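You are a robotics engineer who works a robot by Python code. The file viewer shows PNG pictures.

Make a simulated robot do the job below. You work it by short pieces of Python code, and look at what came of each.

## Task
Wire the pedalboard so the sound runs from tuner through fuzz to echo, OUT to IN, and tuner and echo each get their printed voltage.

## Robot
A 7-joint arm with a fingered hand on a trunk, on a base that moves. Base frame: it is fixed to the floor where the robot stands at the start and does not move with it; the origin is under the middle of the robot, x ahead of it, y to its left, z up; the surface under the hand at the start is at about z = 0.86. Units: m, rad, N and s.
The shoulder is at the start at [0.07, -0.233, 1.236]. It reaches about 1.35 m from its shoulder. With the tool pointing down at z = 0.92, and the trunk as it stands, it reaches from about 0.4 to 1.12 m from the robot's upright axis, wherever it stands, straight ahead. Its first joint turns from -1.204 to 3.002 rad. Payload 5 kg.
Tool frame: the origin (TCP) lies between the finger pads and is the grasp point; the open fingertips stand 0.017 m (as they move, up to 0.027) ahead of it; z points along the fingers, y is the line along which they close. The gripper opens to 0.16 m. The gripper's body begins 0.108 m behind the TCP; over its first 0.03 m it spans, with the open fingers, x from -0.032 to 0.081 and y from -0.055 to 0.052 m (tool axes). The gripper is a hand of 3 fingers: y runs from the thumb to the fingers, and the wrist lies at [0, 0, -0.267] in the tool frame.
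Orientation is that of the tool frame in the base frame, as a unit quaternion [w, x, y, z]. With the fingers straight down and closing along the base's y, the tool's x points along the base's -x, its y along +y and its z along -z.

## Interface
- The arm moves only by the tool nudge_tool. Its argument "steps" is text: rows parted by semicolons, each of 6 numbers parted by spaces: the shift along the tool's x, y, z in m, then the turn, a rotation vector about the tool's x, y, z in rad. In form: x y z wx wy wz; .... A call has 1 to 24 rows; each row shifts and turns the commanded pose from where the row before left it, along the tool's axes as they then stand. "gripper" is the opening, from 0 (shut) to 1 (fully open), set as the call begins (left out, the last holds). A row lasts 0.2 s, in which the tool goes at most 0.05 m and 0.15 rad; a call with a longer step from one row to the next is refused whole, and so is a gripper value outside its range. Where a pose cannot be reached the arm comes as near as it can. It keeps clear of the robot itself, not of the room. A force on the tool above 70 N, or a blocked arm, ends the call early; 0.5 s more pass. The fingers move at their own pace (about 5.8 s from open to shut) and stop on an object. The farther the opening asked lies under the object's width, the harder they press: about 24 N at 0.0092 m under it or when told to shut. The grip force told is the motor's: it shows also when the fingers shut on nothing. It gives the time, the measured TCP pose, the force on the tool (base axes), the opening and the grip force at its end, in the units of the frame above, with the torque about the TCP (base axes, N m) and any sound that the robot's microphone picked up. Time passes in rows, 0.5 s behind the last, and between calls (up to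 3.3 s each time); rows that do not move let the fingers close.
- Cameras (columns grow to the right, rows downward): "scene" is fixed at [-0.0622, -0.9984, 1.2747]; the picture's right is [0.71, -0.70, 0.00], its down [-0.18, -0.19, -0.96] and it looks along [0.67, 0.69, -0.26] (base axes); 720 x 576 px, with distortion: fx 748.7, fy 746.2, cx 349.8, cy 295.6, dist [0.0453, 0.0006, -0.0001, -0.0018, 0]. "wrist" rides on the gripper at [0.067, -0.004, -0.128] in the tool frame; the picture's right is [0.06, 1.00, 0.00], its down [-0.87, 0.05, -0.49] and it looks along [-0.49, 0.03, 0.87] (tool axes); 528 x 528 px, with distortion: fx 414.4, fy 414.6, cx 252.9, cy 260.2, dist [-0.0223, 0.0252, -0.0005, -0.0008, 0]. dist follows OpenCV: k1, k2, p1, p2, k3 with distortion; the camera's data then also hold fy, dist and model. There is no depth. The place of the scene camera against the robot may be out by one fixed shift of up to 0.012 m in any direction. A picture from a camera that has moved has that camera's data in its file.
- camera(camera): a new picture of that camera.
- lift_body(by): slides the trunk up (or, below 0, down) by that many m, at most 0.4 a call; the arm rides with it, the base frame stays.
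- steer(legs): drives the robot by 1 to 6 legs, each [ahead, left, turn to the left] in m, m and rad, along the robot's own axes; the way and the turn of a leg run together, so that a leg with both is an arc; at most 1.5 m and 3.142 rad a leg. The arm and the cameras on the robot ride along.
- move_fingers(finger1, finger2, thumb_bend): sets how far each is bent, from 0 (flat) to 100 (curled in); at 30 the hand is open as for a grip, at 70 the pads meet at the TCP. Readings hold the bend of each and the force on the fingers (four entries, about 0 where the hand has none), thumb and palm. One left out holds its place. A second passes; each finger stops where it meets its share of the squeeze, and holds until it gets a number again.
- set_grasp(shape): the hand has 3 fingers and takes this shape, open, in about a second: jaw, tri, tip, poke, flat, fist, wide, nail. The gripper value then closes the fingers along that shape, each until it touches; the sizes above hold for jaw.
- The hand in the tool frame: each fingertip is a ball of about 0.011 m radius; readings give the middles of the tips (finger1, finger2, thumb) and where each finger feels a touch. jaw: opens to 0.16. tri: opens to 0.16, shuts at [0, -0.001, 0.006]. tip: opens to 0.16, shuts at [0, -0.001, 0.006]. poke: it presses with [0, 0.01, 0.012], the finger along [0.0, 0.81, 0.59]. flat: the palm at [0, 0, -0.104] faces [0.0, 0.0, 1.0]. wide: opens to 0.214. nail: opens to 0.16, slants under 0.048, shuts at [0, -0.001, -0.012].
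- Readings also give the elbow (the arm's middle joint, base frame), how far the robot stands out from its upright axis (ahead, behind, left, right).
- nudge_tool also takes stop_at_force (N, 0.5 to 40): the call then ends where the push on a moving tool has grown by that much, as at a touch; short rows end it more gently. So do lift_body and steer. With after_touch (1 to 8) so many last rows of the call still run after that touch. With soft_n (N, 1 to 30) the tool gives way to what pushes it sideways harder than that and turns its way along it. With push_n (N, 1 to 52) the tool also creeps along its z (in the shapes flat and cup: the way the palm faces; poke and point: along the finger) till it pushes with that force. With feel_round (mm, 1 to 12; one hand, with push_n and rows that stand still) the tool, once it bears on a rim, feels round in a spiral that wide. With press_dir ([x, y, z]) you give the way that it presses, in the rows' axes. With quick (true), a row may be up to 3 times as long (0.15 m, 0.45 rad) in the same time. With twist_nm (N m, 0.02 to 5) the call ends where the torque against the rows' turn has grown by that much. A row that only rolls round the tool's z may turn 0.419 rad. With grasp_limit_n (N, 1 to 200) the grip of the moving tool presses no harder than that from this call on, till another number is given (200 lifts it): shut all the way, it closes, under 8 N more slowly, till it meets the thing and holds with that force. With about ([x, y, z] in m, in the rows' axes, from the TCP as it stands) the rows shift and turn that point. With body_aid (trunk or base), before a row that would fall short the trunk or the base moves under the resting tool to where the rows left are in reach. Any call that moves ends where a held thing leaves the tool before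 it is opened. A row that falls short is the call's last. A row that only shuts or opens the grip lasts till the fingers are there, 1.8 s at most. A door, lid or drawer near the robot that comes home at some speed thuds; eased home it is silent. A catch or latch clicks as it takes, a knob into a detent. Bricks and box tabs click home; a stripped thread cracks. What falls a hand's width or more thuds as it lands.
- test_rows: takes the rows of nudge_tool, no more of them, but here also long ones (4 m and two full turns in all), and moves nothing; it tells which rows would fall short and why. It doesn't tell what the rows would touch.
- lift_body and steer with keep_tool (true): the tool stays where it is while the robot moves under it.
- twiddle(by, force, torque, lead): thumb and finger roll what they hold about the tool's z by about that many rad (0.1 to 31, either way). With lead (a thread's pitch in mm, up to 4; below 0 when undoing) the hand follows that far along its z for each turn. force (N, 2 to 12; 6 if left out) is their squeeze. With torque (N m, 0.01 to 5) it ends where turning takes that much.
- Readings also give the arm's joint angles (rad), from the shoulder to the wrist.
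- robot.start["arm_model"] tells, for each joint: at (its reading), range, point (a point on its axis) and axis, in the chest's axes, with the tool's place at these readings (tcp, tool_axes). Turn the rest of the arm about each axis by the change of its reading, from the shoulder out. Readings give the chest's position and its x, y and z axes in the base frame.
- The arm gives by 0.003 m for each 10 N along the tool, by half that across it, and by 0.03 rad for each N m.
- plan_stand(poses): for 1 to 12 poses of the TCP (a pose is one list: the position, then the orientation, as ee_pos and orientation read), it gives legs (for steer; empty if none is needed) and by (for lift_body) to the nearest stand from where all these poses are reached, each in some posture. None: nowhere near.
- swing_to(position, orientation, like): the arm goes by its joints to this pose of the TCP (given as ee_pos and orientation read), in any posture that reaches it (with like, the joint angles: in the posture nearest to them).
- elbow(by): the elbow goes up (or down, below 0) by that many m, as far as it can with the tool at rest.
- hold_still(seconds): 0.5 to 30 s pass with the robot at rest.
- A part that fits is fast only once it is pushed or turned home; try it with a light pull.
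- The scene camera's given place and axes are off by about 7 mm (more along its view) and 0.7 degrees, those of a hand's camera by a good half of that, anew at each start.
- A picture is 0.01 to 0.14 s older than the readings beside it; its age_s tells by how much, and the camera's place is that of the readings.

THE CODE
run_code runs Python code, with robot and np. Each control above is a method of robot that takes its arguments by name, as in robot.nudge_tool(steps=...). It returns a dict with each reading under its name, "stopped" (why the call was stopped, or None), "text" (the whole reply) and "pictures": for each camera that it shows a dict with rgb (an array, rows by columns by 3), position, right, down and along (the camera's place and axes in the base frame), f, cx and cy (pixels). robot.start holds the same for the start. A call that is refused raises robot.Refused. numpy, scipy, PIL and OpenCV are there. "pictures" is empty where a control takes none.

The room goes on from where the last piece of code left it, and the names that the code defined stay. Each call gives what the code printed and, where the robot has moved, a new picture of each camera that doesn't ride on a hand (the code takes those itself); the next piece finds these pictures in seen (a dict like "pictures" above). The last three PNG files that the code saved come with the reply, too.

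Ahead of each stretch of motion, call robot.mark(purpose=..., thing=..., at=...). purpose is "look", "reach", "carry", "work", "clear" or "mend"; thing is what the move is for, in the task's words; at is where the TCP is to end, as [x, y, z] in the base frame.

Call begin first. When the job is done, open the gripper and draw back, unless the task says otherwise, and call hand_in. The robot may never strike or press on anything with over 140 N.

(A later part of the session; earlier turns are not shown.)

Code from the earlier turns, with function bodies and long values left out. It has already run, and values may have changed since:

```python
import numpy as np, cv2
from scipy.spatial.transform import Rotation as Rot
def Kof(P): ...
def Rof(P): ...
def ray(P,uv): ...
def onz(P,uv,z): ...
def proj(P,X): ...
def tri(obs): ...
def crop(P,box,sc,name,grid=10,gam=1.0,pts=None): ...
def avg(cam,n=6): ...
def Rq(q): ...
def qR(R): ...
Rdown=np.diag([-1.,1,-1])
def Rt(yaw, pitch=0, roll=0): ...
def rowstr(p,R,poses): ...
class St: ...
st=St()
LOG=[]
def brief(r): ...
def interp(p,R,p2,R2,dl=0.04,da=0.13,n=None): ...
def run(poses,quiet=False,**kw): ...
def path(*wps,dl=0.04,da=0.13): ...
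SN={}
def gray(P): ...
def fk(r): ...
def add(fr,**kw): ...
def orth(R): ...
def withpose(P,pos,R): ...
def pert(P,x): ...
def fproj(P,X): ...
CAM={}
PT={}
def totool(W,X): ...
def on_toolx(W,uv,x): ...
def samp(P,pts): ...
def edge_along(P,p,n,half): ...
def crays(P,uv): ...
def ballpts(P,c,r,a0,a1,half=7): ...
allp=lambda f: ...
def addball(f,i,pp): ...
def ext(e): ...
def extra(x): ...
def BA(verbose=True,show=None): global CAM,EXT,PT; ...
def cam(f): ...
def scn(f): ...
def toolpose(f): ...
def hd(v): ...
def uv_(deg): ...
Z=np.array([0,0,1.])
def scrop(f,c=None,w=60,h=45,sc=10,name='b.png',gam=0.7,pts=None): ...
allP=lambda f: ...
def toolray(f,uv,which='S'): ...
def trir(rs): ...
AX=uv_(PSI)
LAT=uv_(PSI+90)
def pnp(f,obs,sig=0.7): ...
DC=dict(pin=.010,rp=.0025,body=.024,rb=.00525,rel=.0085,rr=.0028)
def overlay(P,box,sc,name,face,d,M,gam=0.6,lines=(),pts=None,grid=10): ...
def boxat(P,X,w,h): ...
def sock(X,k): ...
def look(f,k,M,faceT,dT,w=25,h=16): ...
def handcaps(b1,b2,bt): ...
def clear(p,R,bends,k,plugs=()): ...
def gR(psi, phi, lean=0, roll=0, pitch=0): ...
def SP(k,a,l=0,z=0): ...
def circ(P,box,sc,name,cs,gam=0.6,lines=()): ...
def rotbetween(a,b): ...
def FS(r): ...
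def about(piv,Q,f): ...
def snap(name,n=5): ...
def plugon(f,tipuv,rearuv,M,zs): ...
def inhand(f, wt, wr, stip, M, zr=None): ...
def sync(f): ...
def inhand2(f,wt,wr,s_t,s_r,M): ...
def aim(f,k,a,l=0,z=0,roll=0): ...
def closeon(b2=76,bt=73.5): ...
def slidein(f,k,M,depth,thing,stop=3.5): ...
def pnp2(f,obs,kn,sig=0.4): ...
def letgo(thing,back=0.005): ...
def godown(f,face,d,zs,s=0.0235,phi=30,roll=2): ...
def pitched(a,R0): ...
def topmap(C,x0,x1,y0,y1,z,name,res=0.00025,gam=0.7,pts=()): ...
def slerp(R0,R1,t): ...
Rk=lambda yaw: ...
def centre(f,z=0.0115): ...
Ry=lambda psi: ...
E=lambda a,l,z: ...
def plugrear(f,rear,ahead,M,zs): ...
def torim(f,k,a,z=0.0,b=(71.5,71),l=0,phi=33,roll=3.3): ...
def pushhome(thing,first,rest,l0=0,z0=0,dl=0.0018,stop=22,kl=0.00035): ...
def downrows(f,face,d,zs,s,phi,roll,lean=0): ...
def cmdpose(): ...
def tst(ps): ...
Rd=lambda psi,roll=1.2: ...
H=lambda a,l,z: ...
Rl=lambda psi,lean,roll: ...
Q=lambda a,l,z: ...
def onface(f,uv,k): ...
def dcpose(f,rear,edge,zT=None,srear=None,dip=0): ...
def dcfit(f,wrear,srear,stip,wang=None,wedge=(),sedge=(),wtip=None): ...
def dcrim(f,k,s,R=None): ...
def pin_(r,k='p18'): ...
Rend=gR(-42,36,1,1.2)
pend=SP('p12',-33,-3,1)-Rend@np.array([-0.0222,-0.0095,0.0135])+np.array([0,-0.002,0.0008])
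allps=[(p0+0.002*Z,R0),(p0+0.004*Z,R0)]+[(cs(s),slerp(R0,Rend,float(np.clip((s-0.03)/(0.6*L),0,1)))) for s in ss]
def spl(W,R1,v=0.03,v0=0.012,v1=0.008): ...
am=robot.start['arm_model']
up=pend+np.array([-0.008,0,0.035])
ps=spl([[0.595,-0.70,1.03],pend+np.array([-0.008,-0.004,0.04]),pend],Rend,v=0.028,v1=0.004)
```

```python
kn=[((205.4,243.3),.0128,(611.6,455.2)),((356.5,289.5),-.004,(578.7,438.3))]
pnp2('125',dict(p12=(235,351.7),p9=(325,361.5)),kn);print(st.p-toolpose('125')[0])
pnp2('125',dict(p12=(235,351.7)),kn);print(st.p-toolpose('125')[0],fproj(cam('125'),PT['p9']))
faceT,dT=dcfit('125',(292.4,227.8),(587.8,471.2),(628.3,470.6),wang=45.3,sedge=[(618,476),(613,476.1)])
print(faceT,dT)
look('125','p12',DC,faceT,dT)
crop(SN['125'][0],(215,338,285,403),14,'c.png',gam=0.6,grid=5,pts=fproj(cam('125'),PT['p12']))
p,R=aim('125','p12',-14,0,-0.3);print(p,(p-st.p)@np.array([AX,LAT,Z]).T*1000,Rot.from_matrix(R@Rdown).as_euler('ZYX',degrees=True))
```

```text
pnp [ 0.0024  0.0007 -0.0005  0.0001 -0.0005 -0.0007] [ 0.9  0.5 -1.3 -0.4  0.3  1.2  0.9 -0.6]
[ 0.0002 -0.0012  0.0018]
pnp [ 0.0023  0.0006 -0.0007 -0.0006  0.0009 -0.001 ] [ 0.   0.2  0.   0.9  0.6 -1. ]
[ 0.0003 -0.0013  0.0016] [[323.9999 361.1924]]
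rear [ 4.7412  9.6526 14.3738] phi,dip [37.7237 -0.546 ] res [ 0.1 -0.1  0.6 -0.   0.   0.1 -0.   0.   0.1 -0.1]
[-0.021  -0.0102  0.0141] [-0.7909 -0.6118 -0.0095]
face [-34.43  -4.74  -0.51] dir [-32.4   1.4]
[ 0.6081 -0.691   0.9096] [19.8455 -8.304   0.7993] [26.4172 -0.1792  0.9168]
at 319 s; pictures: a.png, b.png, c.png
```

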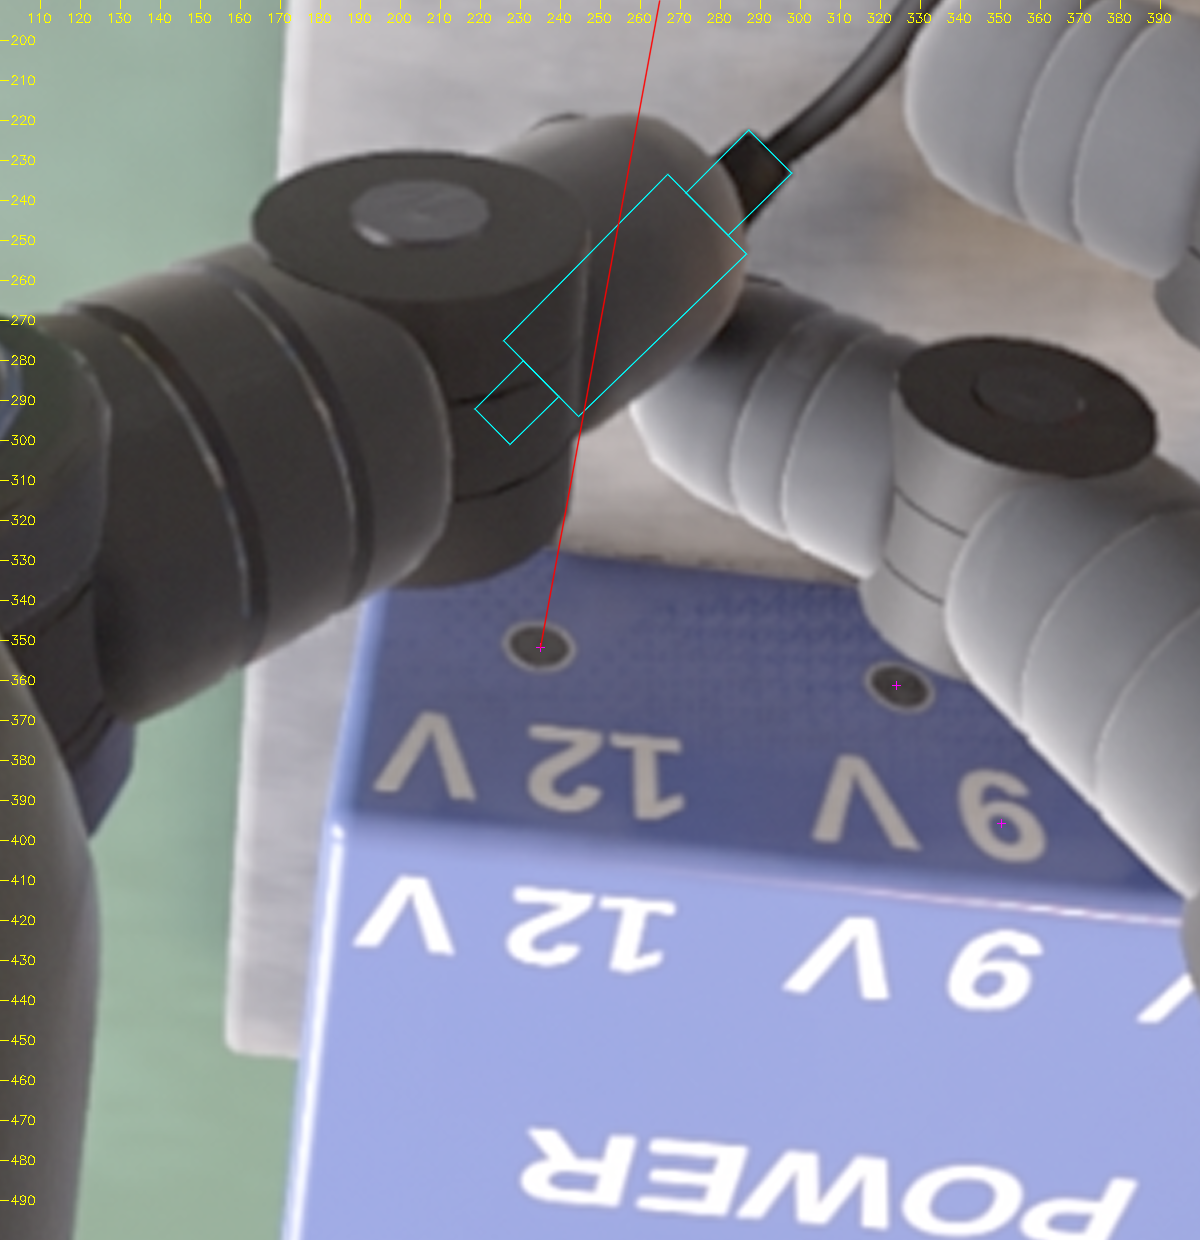

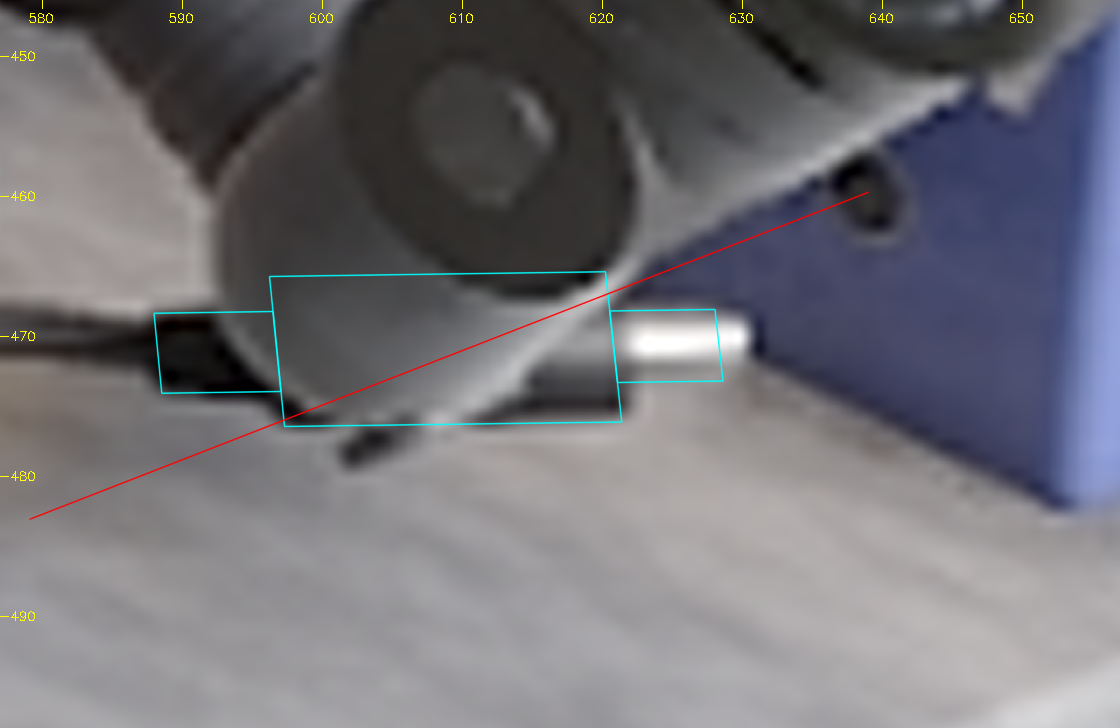

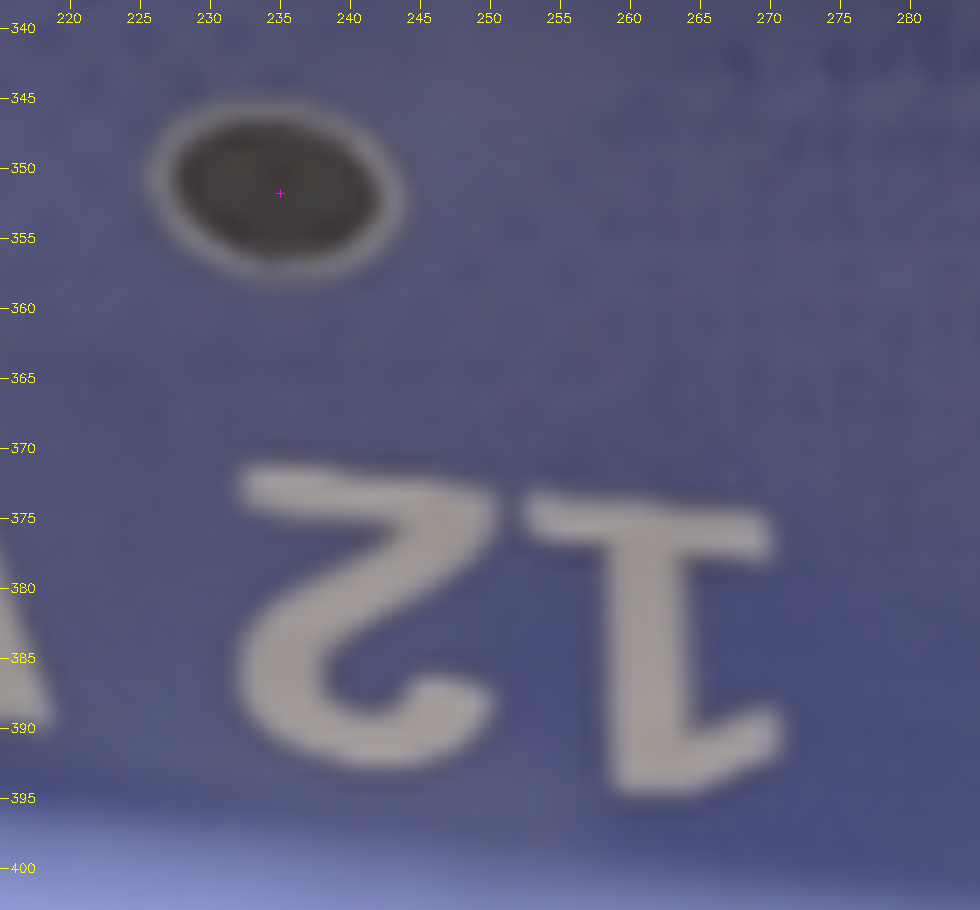

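```python
from scipy.ndimage import map_coordinates
pnp2('125',dict(p12=(234.7,351.5)),kn)
faceT,dT=dcfit('125',(292.4,227.8),(587.8,471.2),(628.3,470.6),wang=45.3,sedge=[(618,476),(613,476.1)])
PT['p1']=onface('125',(261.5,384),'p12');c1=sock(PT['p1'],'p12');print(c1)
GX=np.array([SP('p12',0,c1[1]+l,c1[2]+z) for l in np.arange(-4.5,6.1,0.3) for z in np.arange(-7,6.3,0.3)])
def samp(f,uv): return map_coordinates(SN[f][0]['rgb'][...,0].astype(float),[uv[:,1],uv[:,0]],order=1)
T0=samp('125',fproj(cam('125'),GX))
def find1(f):
    C=pert(SN[f][0],EXT);uv=fproj(C,GX);best=max((np.corrcoef(T0,samp(f,uv+[a,b]))[0,1],a,b) for a in range(-14,15) for b in range(-14,15))
    best=max((np.corrcoef(T0,samp(f,uv+[a,b]))[0,1],a,b) for a in best[1]+np.arange(-1,1.01,.1) for b in best[2]+np.arange(-1,1.01,.1))
    u=fproj(C,PT['p1'])[0]+best[1:];print('match',np.round(best,2),u);return tuple(u)
p,R=aim('125','p12',-14,0.2,-0.3)
ps=path((p,R,0.003),da=0.065)
if tst(ps):
    robot.mark(purpose='carry',thing='long power lead',at=p.tolist())
    r=run(ps)
    snap('126');snap('126');SN['126']=(SN['126'][0],avg('scene',8));u1=find1('126')
    crop(SN['126'][0],(150,190,400,420),4,'a.png',gam=0.5,grid=10,pts=[u1]);scrop('126',w=45,h=33,sc=12,gam=0.55)
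```

```text
pnp [ 0.0024  0.0007 -0.0006 -0.0007  0.0011 -0.0011] [ 0.   0.2  0.   0.8  0.5 -1. ]
rear [ 4.7255  9.6569 14.4086] phi,dip [37.7408 -0.5527] res [ 0.1 -0.1  0.6 -0.   0.   0.1 -0.   0.   0.1 -0.1]
[ 0.   11.38 17.05]
9 every row is in reach
t 321.8 p [0.6063, -0.6912, 0.9097] ypr [26.01  0.46  0.95] F [-0.3, 0.8, -0.1] T [0.0, -0.01, 0.01] gap 0.0231 gf 8.7 stop None
   tips [[0.0154, 0.0295, 0.0057], [-0.0154, 0.0092, 0.0052], [-0.0001, -0.0043, 0.0015]] ff [0.0, 9.1, 0.1, 0.0, 9.4, 0.1] q [1.758, 1.351, -2.176, 1.681, -1.14, 0.007, -0.14]
    touch : [None, [-0.0094, 0.0058, 0.0151], [-0.0048, -0.0006, 0.0118]]
    joints allow a turn about the tool's z of : [3.142, -2.793]
frames used 4
match [ 0.99 -3.2  -1.3 ] [233.1885 348.5395]
at 322 s; pictures: scene, a.png, b.png
```

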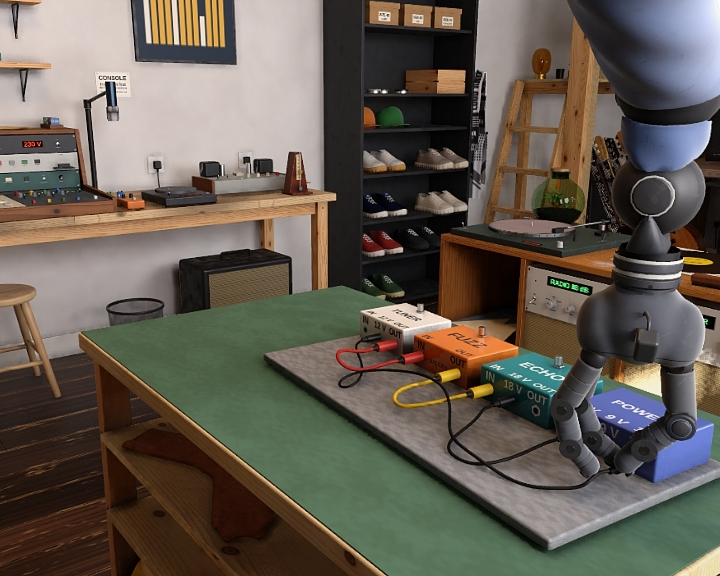

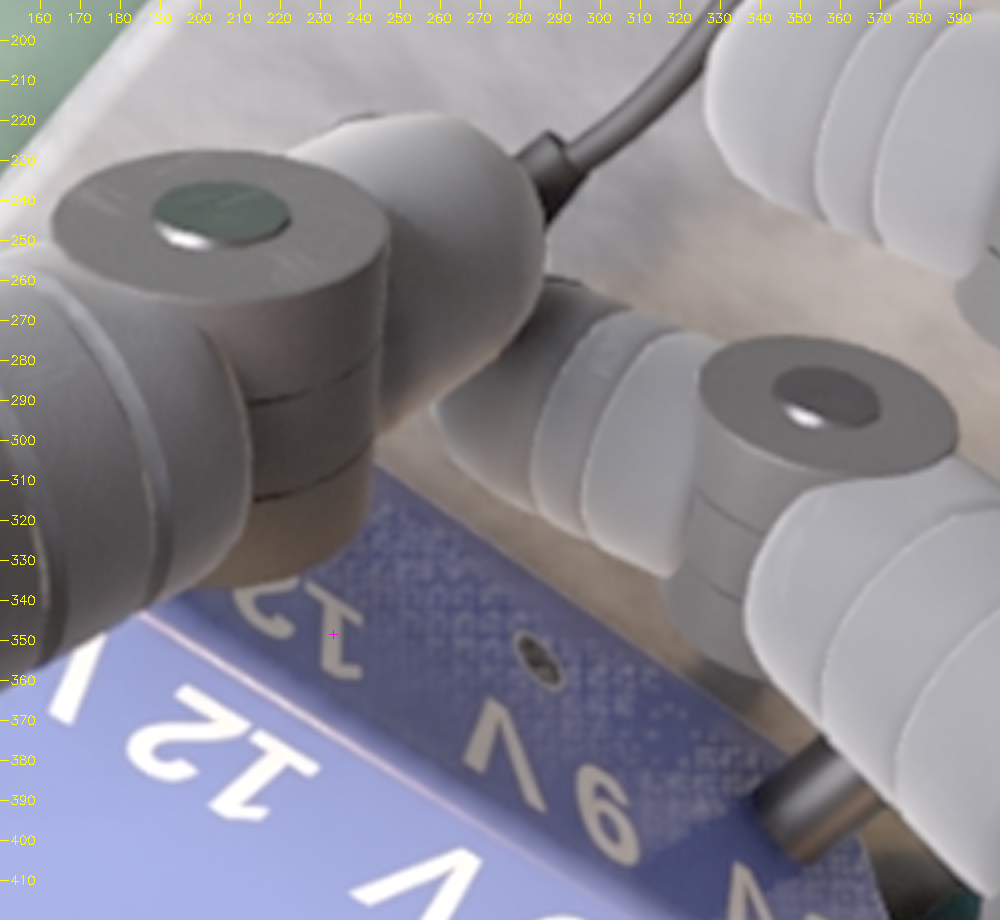

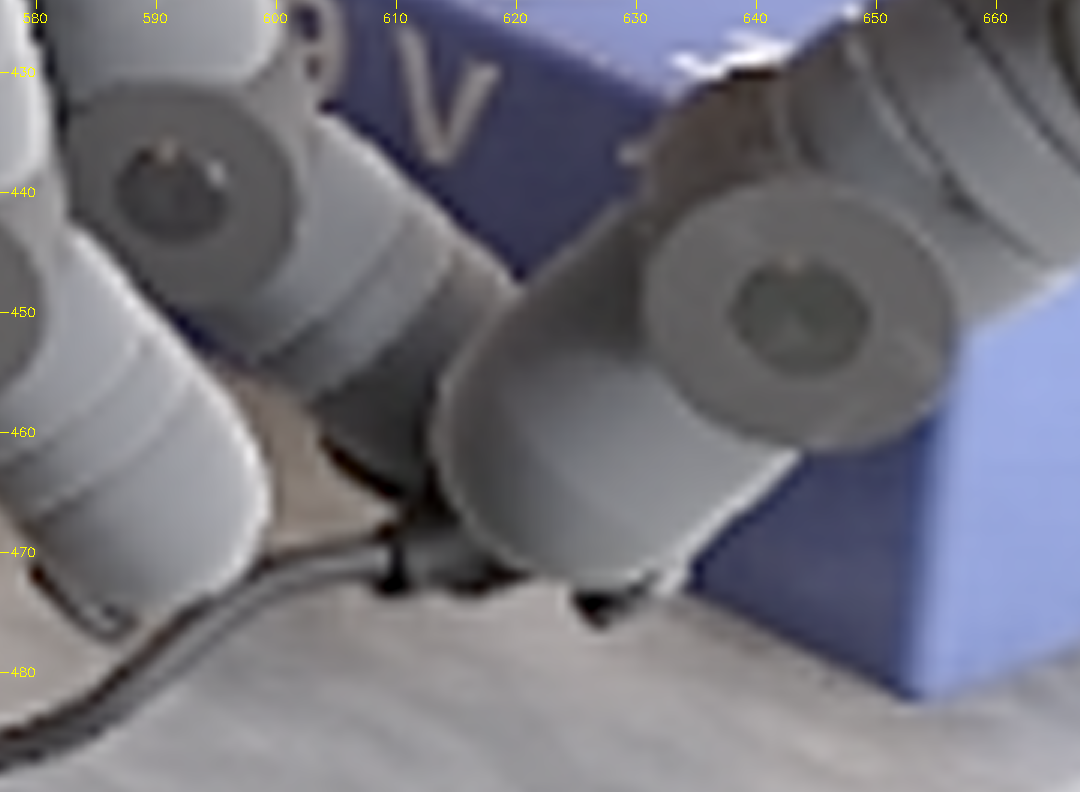

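```python
kn=[((205.4,243.3),.0128,(643.7,450.3)),((356.5,289.5),-.004,(591.2,440.0))]
for obs in (dict(p1=u1,p9=(285,355.5)),dict(p1=u1)):
    pnp2('126',obs,kn)
    tp,tR=toolpose('126');print(sock(tp+tR@faceT,'p12'),st.p-tp,fproj(cam('126'),PT['p9']).round(1).tolist())
    X,e=trir([ray(cam('126'),(292.5,227.9)),ray(CAM['S'],(609.2,470.5))]);print('   rear',sock(X,'p12'),e)
look('126','p12',DC,faceT,dT)
print(clear(tp+0.0105*AX,tR,(60,70.9,73.8),'p12'))
```

```text
pnp [ 0.0015  0.0008  0.0004  0.0025 -0.0022  0.0004] [ 0.8  1.1 -1.5 -1.6  0.8  0.5  0.7  0.7]
[-14.37  -0.37   0.41] [ 0.0007 -0.0009  0.0011] [[284.4, 354.9]]
   rear [-47.15  -0.7    1.52] [0.0, 0.0]
pnp [ 0.0013  0.0005  0.0001 -0.0003  0.0002  0.0007] [-0.3 -0.   0.6  0.1  0.5  0.1]
[-14.55  -0.26   0.74] [ 0.0008 -0.001   0.0008] [[283.8, 354.3]]
   rear [-47.21  -0.62   1.54] [0.1, 0.1]
face [-14.55  -0.26   0.74] dir [-0.1  0.2]
{'box': (1.2, 'th'), 'board': (15.4, 'th')}
at 322 s; pictures: a.png, b.png
```

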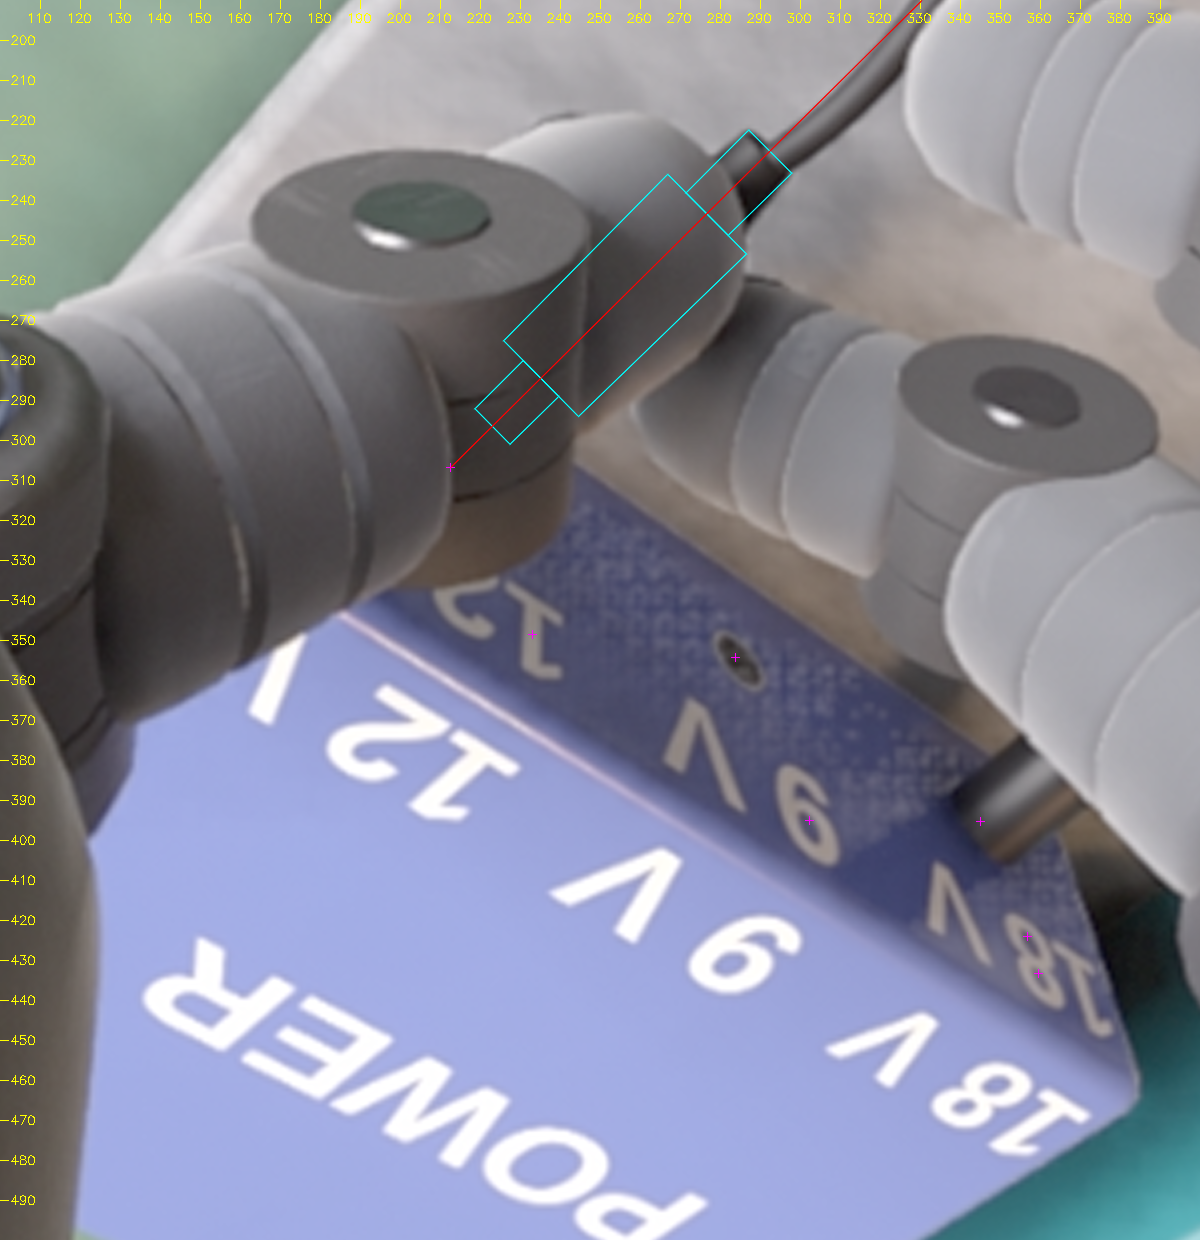

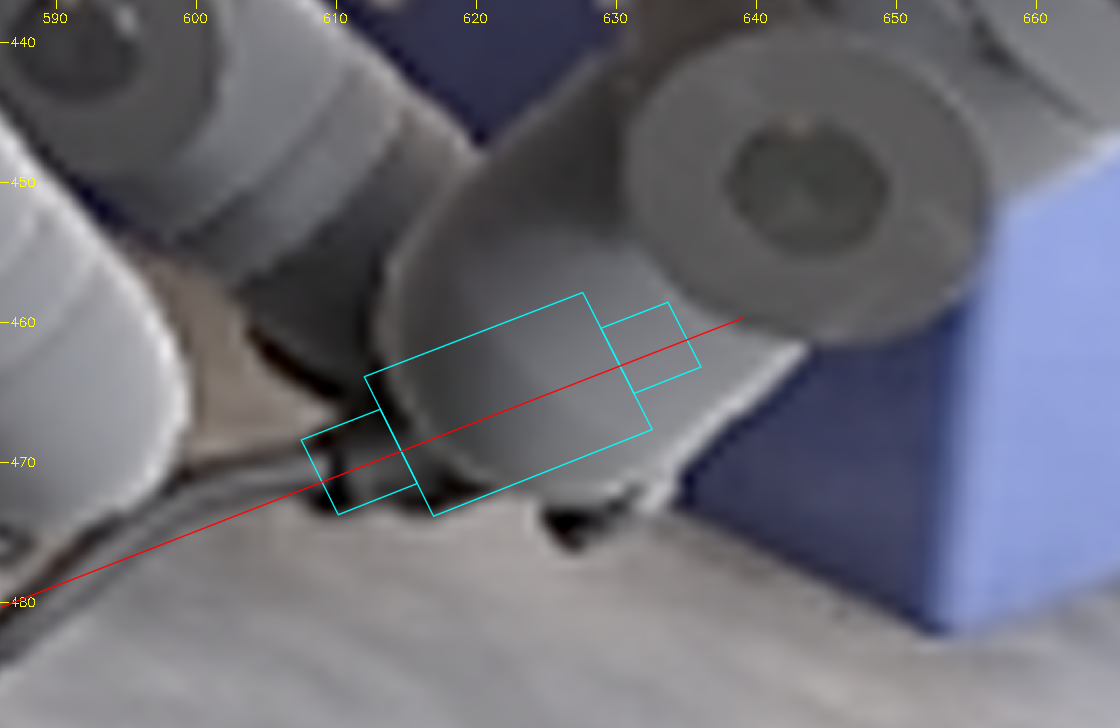

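```python
robot.mark(purpose='work',thing='long power lead',at=(st.p+0.0105*AX-0.0013*Z).tolist())
r=run(path((st.p+0.002*AX+0.0002*LAT-0.0013*Z,None,0.002)))
snap('127');SN['127']=(SN['127'][0],avg('scene',8));u1=find1('127')
def track(f0,f,uv,h=11):
    g=np.array([(a,b) for a in range(-h,h+1) for b in range(-h,h+1) if a*a+b*b<=h*h],float)+uv
    sm=lambda F,q:map_coordinates(SN[F][1]['rgb'].astype(float).mean(2),[q[:,1],q[:,0]],order=1)
    I=SN[f][1]['rgb'].astype(float).mean(2);t=sm(f0,g);sc=lambda a,b:np.corrcoef(t,map_coordinates(I,[g[:,1]+b,g[:,0]+a],order=1))[0,1]
    b_=max((sc(a,b),a,b) for a in range(-14,15) for b in range(-16,17));b_=max((sc(a,b),a,b) for a in b_[1]+np.arange(-1,1.01,.1) for b in b_[2]+np.arange(-1,1.01,.1))
    print('track',np.round(b_,2));return tuple(np.array(uv)+b_[1:])
kn=[((205.4,243.3),.0128,track('126','127',(643.7,450.3))),((356.5,289.5),-.004,track('126','127',(591.2,440.0),9))]
pnp2('127',dict(p1=u1),kn);look('127','p12',DC,faceT,dT)
```

```text
t 322.5 p [0.6076, -0.6917, 0.9084] ypr [26.01  0.46  0.95] F [0.8, 0.0, -0.1] T [0.02, -0.03, -0.04] gap 0.0231 gf 9.3 stop None
   tips [[0.0154, 0.0295, 0.0057], [-0.0154, 0.0092, 0.0052], [-0.0001, -0.0043, 0.0015]] ff [0.0, 9.1, 0.0, 0.0, 9.4, 0.1] q [1.754, 1.349, -2.176, 1.677, -1.138, 0.007, -0.14]
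    touch : [None, [-0.0093, 0.0057, 0.0153], [-0.0053, -0.0014, 0.0129]]
    joints allow a turn about the tool's z of : [3.142, -2.793]
frames used 4
match [ 0.99 -4.4  -3.1 ] [233.8866 349.6638]
track [ 0.94 -0.2   1.  ]
track [0.99 0.1  0.8 ]
pnp [ 0.0018  0.0011  0.0002 -0.0009  0.0001  0.0013] [-0.6  0.   1.3 -0.   0.5  0.2]
face [-14.11  -0.18  -0.35] dir [-0.1  0.2]
at 323 s; pictures: scene, a.png, b.png
```

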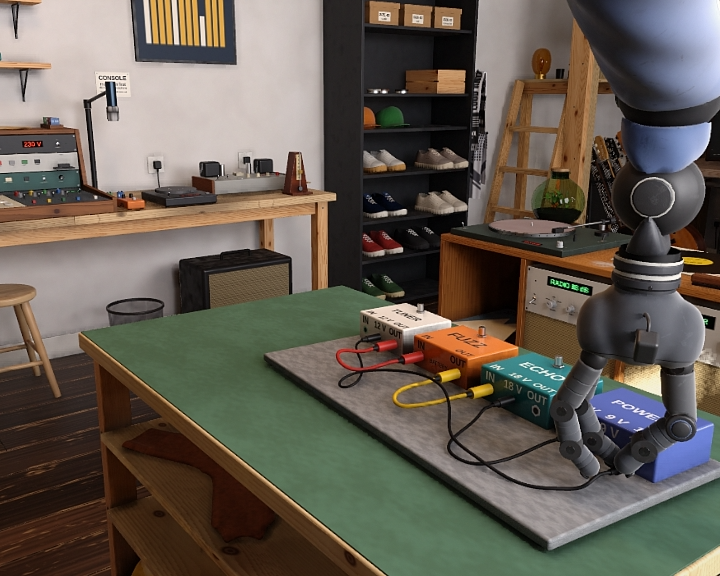

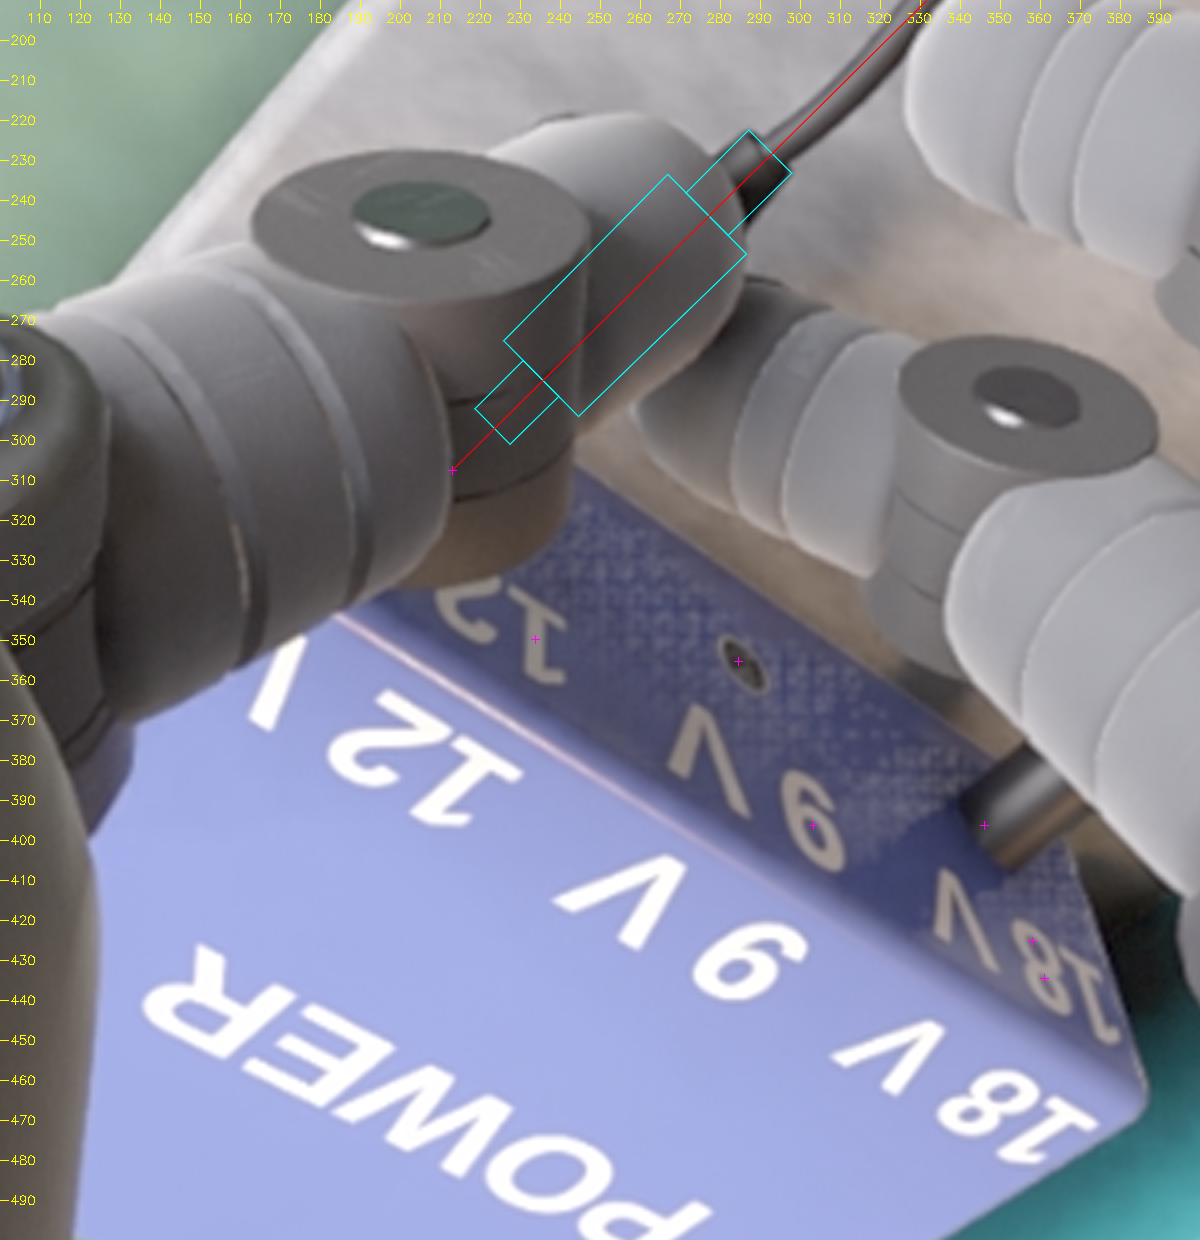

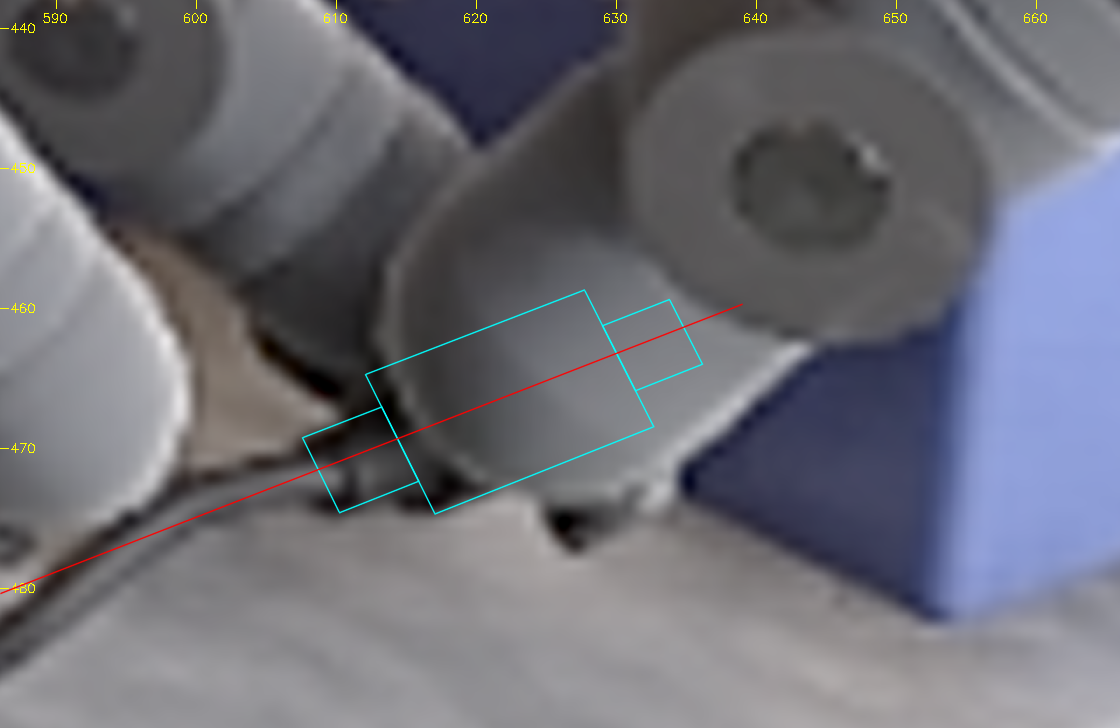

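```python
r=run(path((st.p+0.002*AX-0.0002*Z+0.0001*LAT,None,0.002),(st.p+0.0095*AX-0.0002*Z+0.0001*LAT,None,0.001)),stop_at_force=4);FS(r)
snap('128');SN['128']=(SN['128'][0],avg('scene',8));u1=find1('128')
kn=[((205.4,243.3),.0128,track('126','128',(643.7,450.3))),((356.5,289.5),-.004,track('126','128',(591.2,440.0),9))]
pnp2('128',dict(p1=u1),kn);look('128','p12',DC,faceT,dT);tp,tR=toolpose('128');print(clear(tp,tR,(60,70.9,73.8),'p12'),st.p-tp)
```

```text
t 325.2 p [0.6149, -0.6918, 0.9084] ypr [26.01  0.46  0.95] F [-0.8, -0.1, -0.4] T [-0.02, 0.01, -0.04] gap 0.0232 gf 10.5 stop stopped in row 10: the force on the tool changed by as much as was asked; the commanded pose now lies on the row's line, as far along as the tool got
   tips [[0.0154, 0.0295, 0.0057], [-0.0154, 0.0092, 0.0052], [0.0008, -0.0055, 0.0031]] ff [0.1, 9.9, 0.0, 0.0, 11.6, 0.1] q [1.745, 1.335, -2.171, 1.66, -1.134, 0.014, -0.141]
    touch : [None, [-0.0092, 0.0067, 0.0148], [-0.0059, -0.0019, 0.0112]]
    joints allow a turn about the tool's z of : [3.142, -2.793]
    stopped in row 10 : the force on the tool changed by as much as was asked; the commanded pose now lies on the row's line, as far along as the tool got
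   F along,lat,z [-0.8 -0.3 -0.4]
frames used 4
match [ 0.99 -4.1  -0.  ] [246.0471 337.7192]
track [ 0.91  4.7  -0.1 ]
track [ 0.98  5.   -0.2 ]
pnp [ 0.0013  0.0001  0.0008 -0.0004  0.001  -0.0001] [ 0.1  0.1  0.2 -0.3 -0.1 -0.1]
face [-5.8   0.82 -1.78] dir [-0.2  0.2]
{'box': (1.8, 'th'), 'board': (12.9, 'th')} [-0.001  -0.0012  0.002 ]
at 325 s; pictures: scene, a.png, b.png
```

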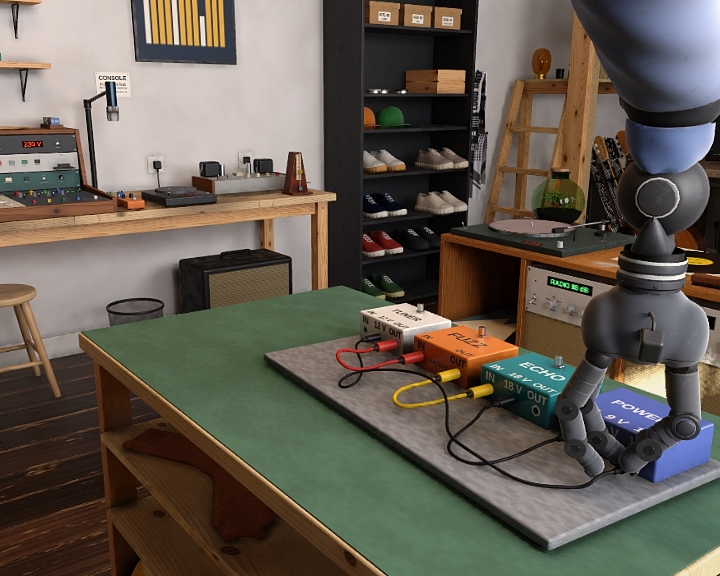

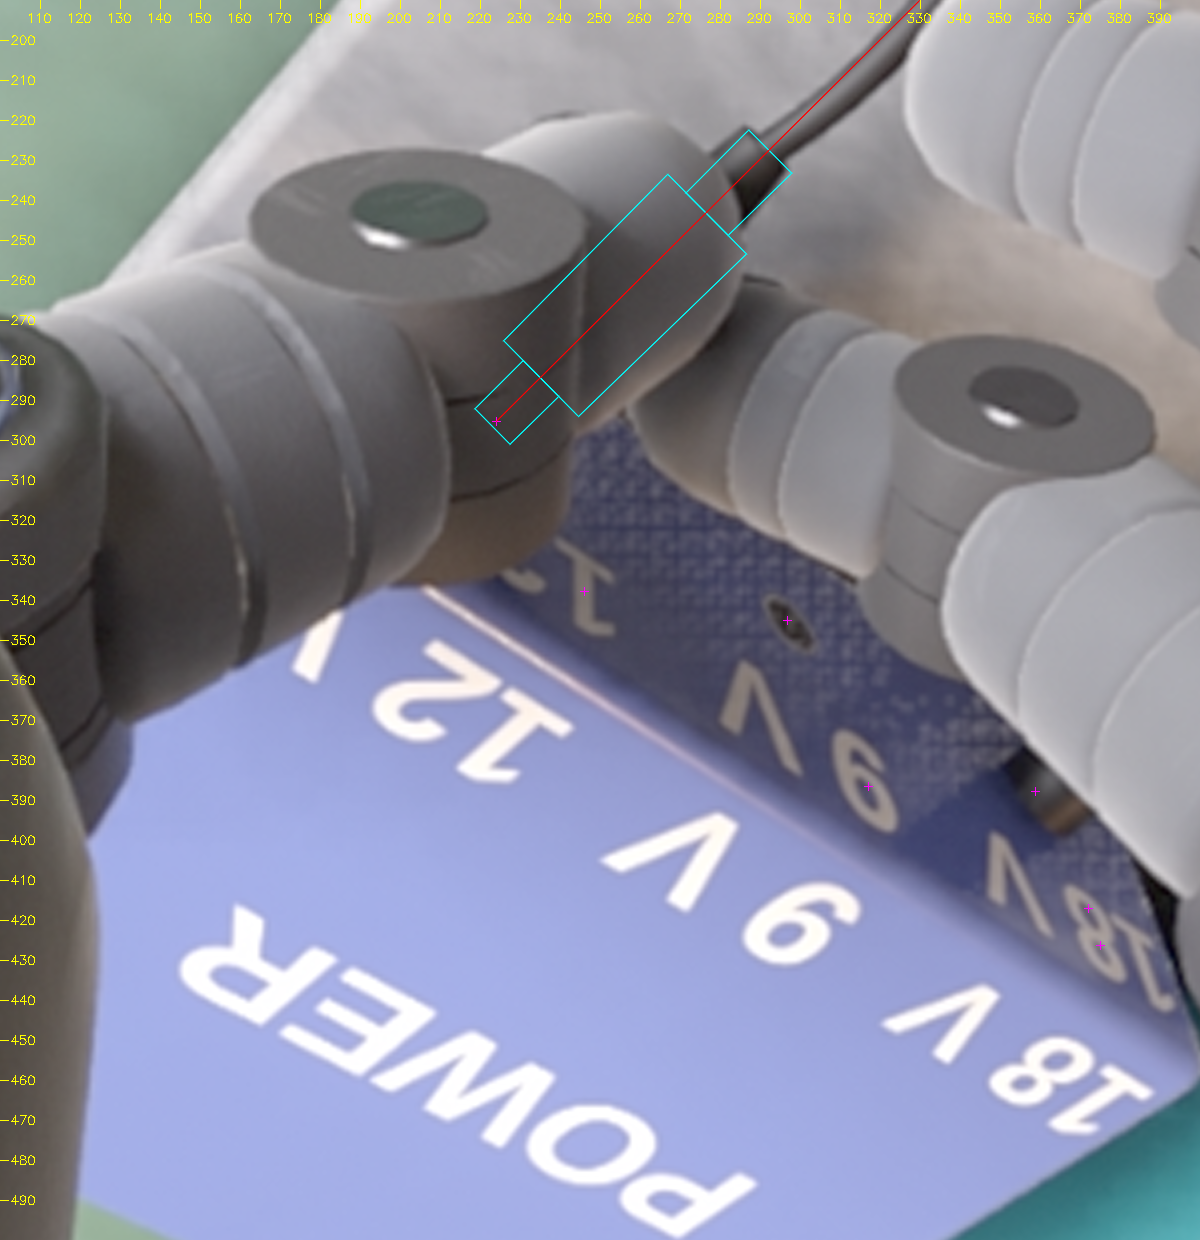

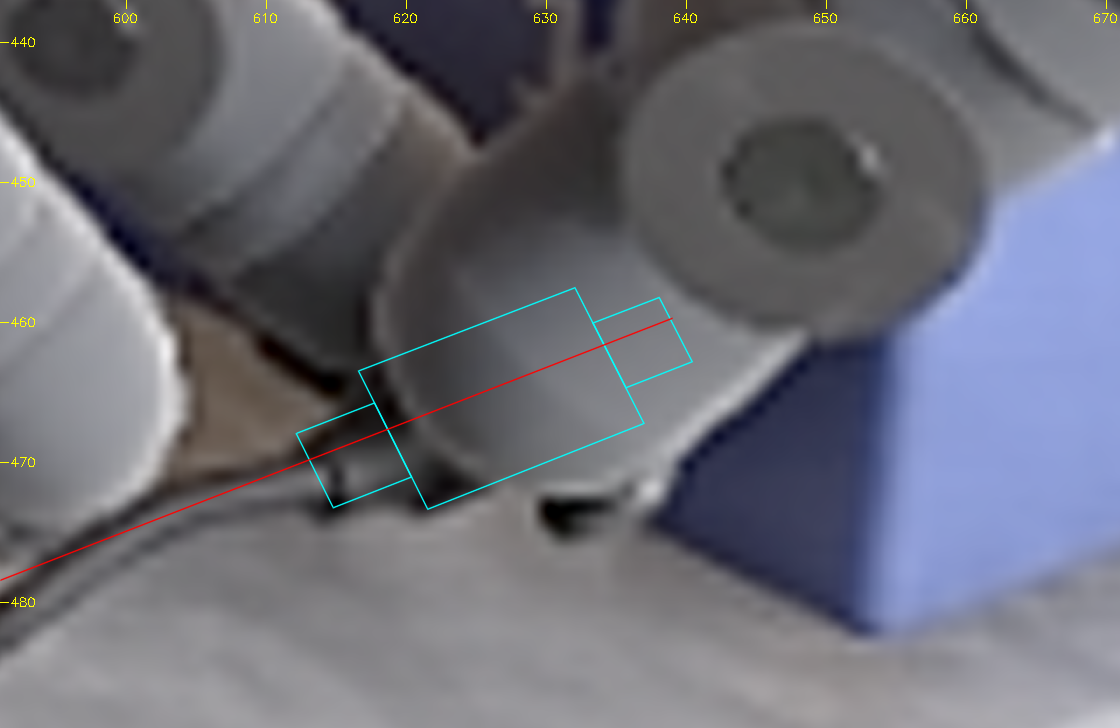

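```python
def clr12(p,R,b):
    return min((round(float(np.linalg.norm([min(s[0],0),min(s[1]+20,0),max(s[2]-27,0)])-rad*1000),1),nm) for nm,c,rad in handcaps(*b) for s in [sock(p+R@c,'p12')])
c=[clr12(tp,tR,(56,68.3,t)) for t in(73.3,71,70,69.3)];print(c)
th=69.5 if c[3][0]>0.3 else (70.2 if c[2][0]>0.2 else 70.8)
robot.mark(purpose='reach',thing='long power lead',at=(st.p-0.016*AX-0.012*Z).tolist())
r=robot.move_fingers(finger1=55,finger2=68.3,thumb_bend=th);st.last=r;brief(r);print(th)
snap('129');SN['129']=(SN['129'][0],avg('scene',8));u1=find1('129')
crop(SN['129'][0],(150,190,400,420),4,'a.png',gam=0.5,grid=10,pts=[u1]);scrop('129',w=45,h=33,sc=12,gam=0.55)
```

```text
[(2.2, 'th'), (1.1, 'th'), (0.6, 'th'), (0.4, 'th')]
t 326.5 p [0.6149, -0.6918, 0.9084] ypr [26.01  0.46  0.95] F [0.4, 0.3, 0.1] T [0.01, -0.03, -0.01] gap 0.0401 gf 0.1 stop None
   tips [[0.0153, 0.0407, 0.0061], [-0.0155, 0.0138, 0.0053], [0.0003, -0.013, 0.0034]] ff [0.0, 0.0, 0.0, 0.1, 0.1, 0.0] q [1.745, 1.335, -2.171, 1.66, -1.134, 0.014, -0.141]
    mean force : [-0.28, -0.29, -0.28]
69.5
frames used 4
match [ 0.99 -4.1   0.1 ] [245.7873 337.795 ]
at 326 s; pictures: scene, a.png, b.png
```

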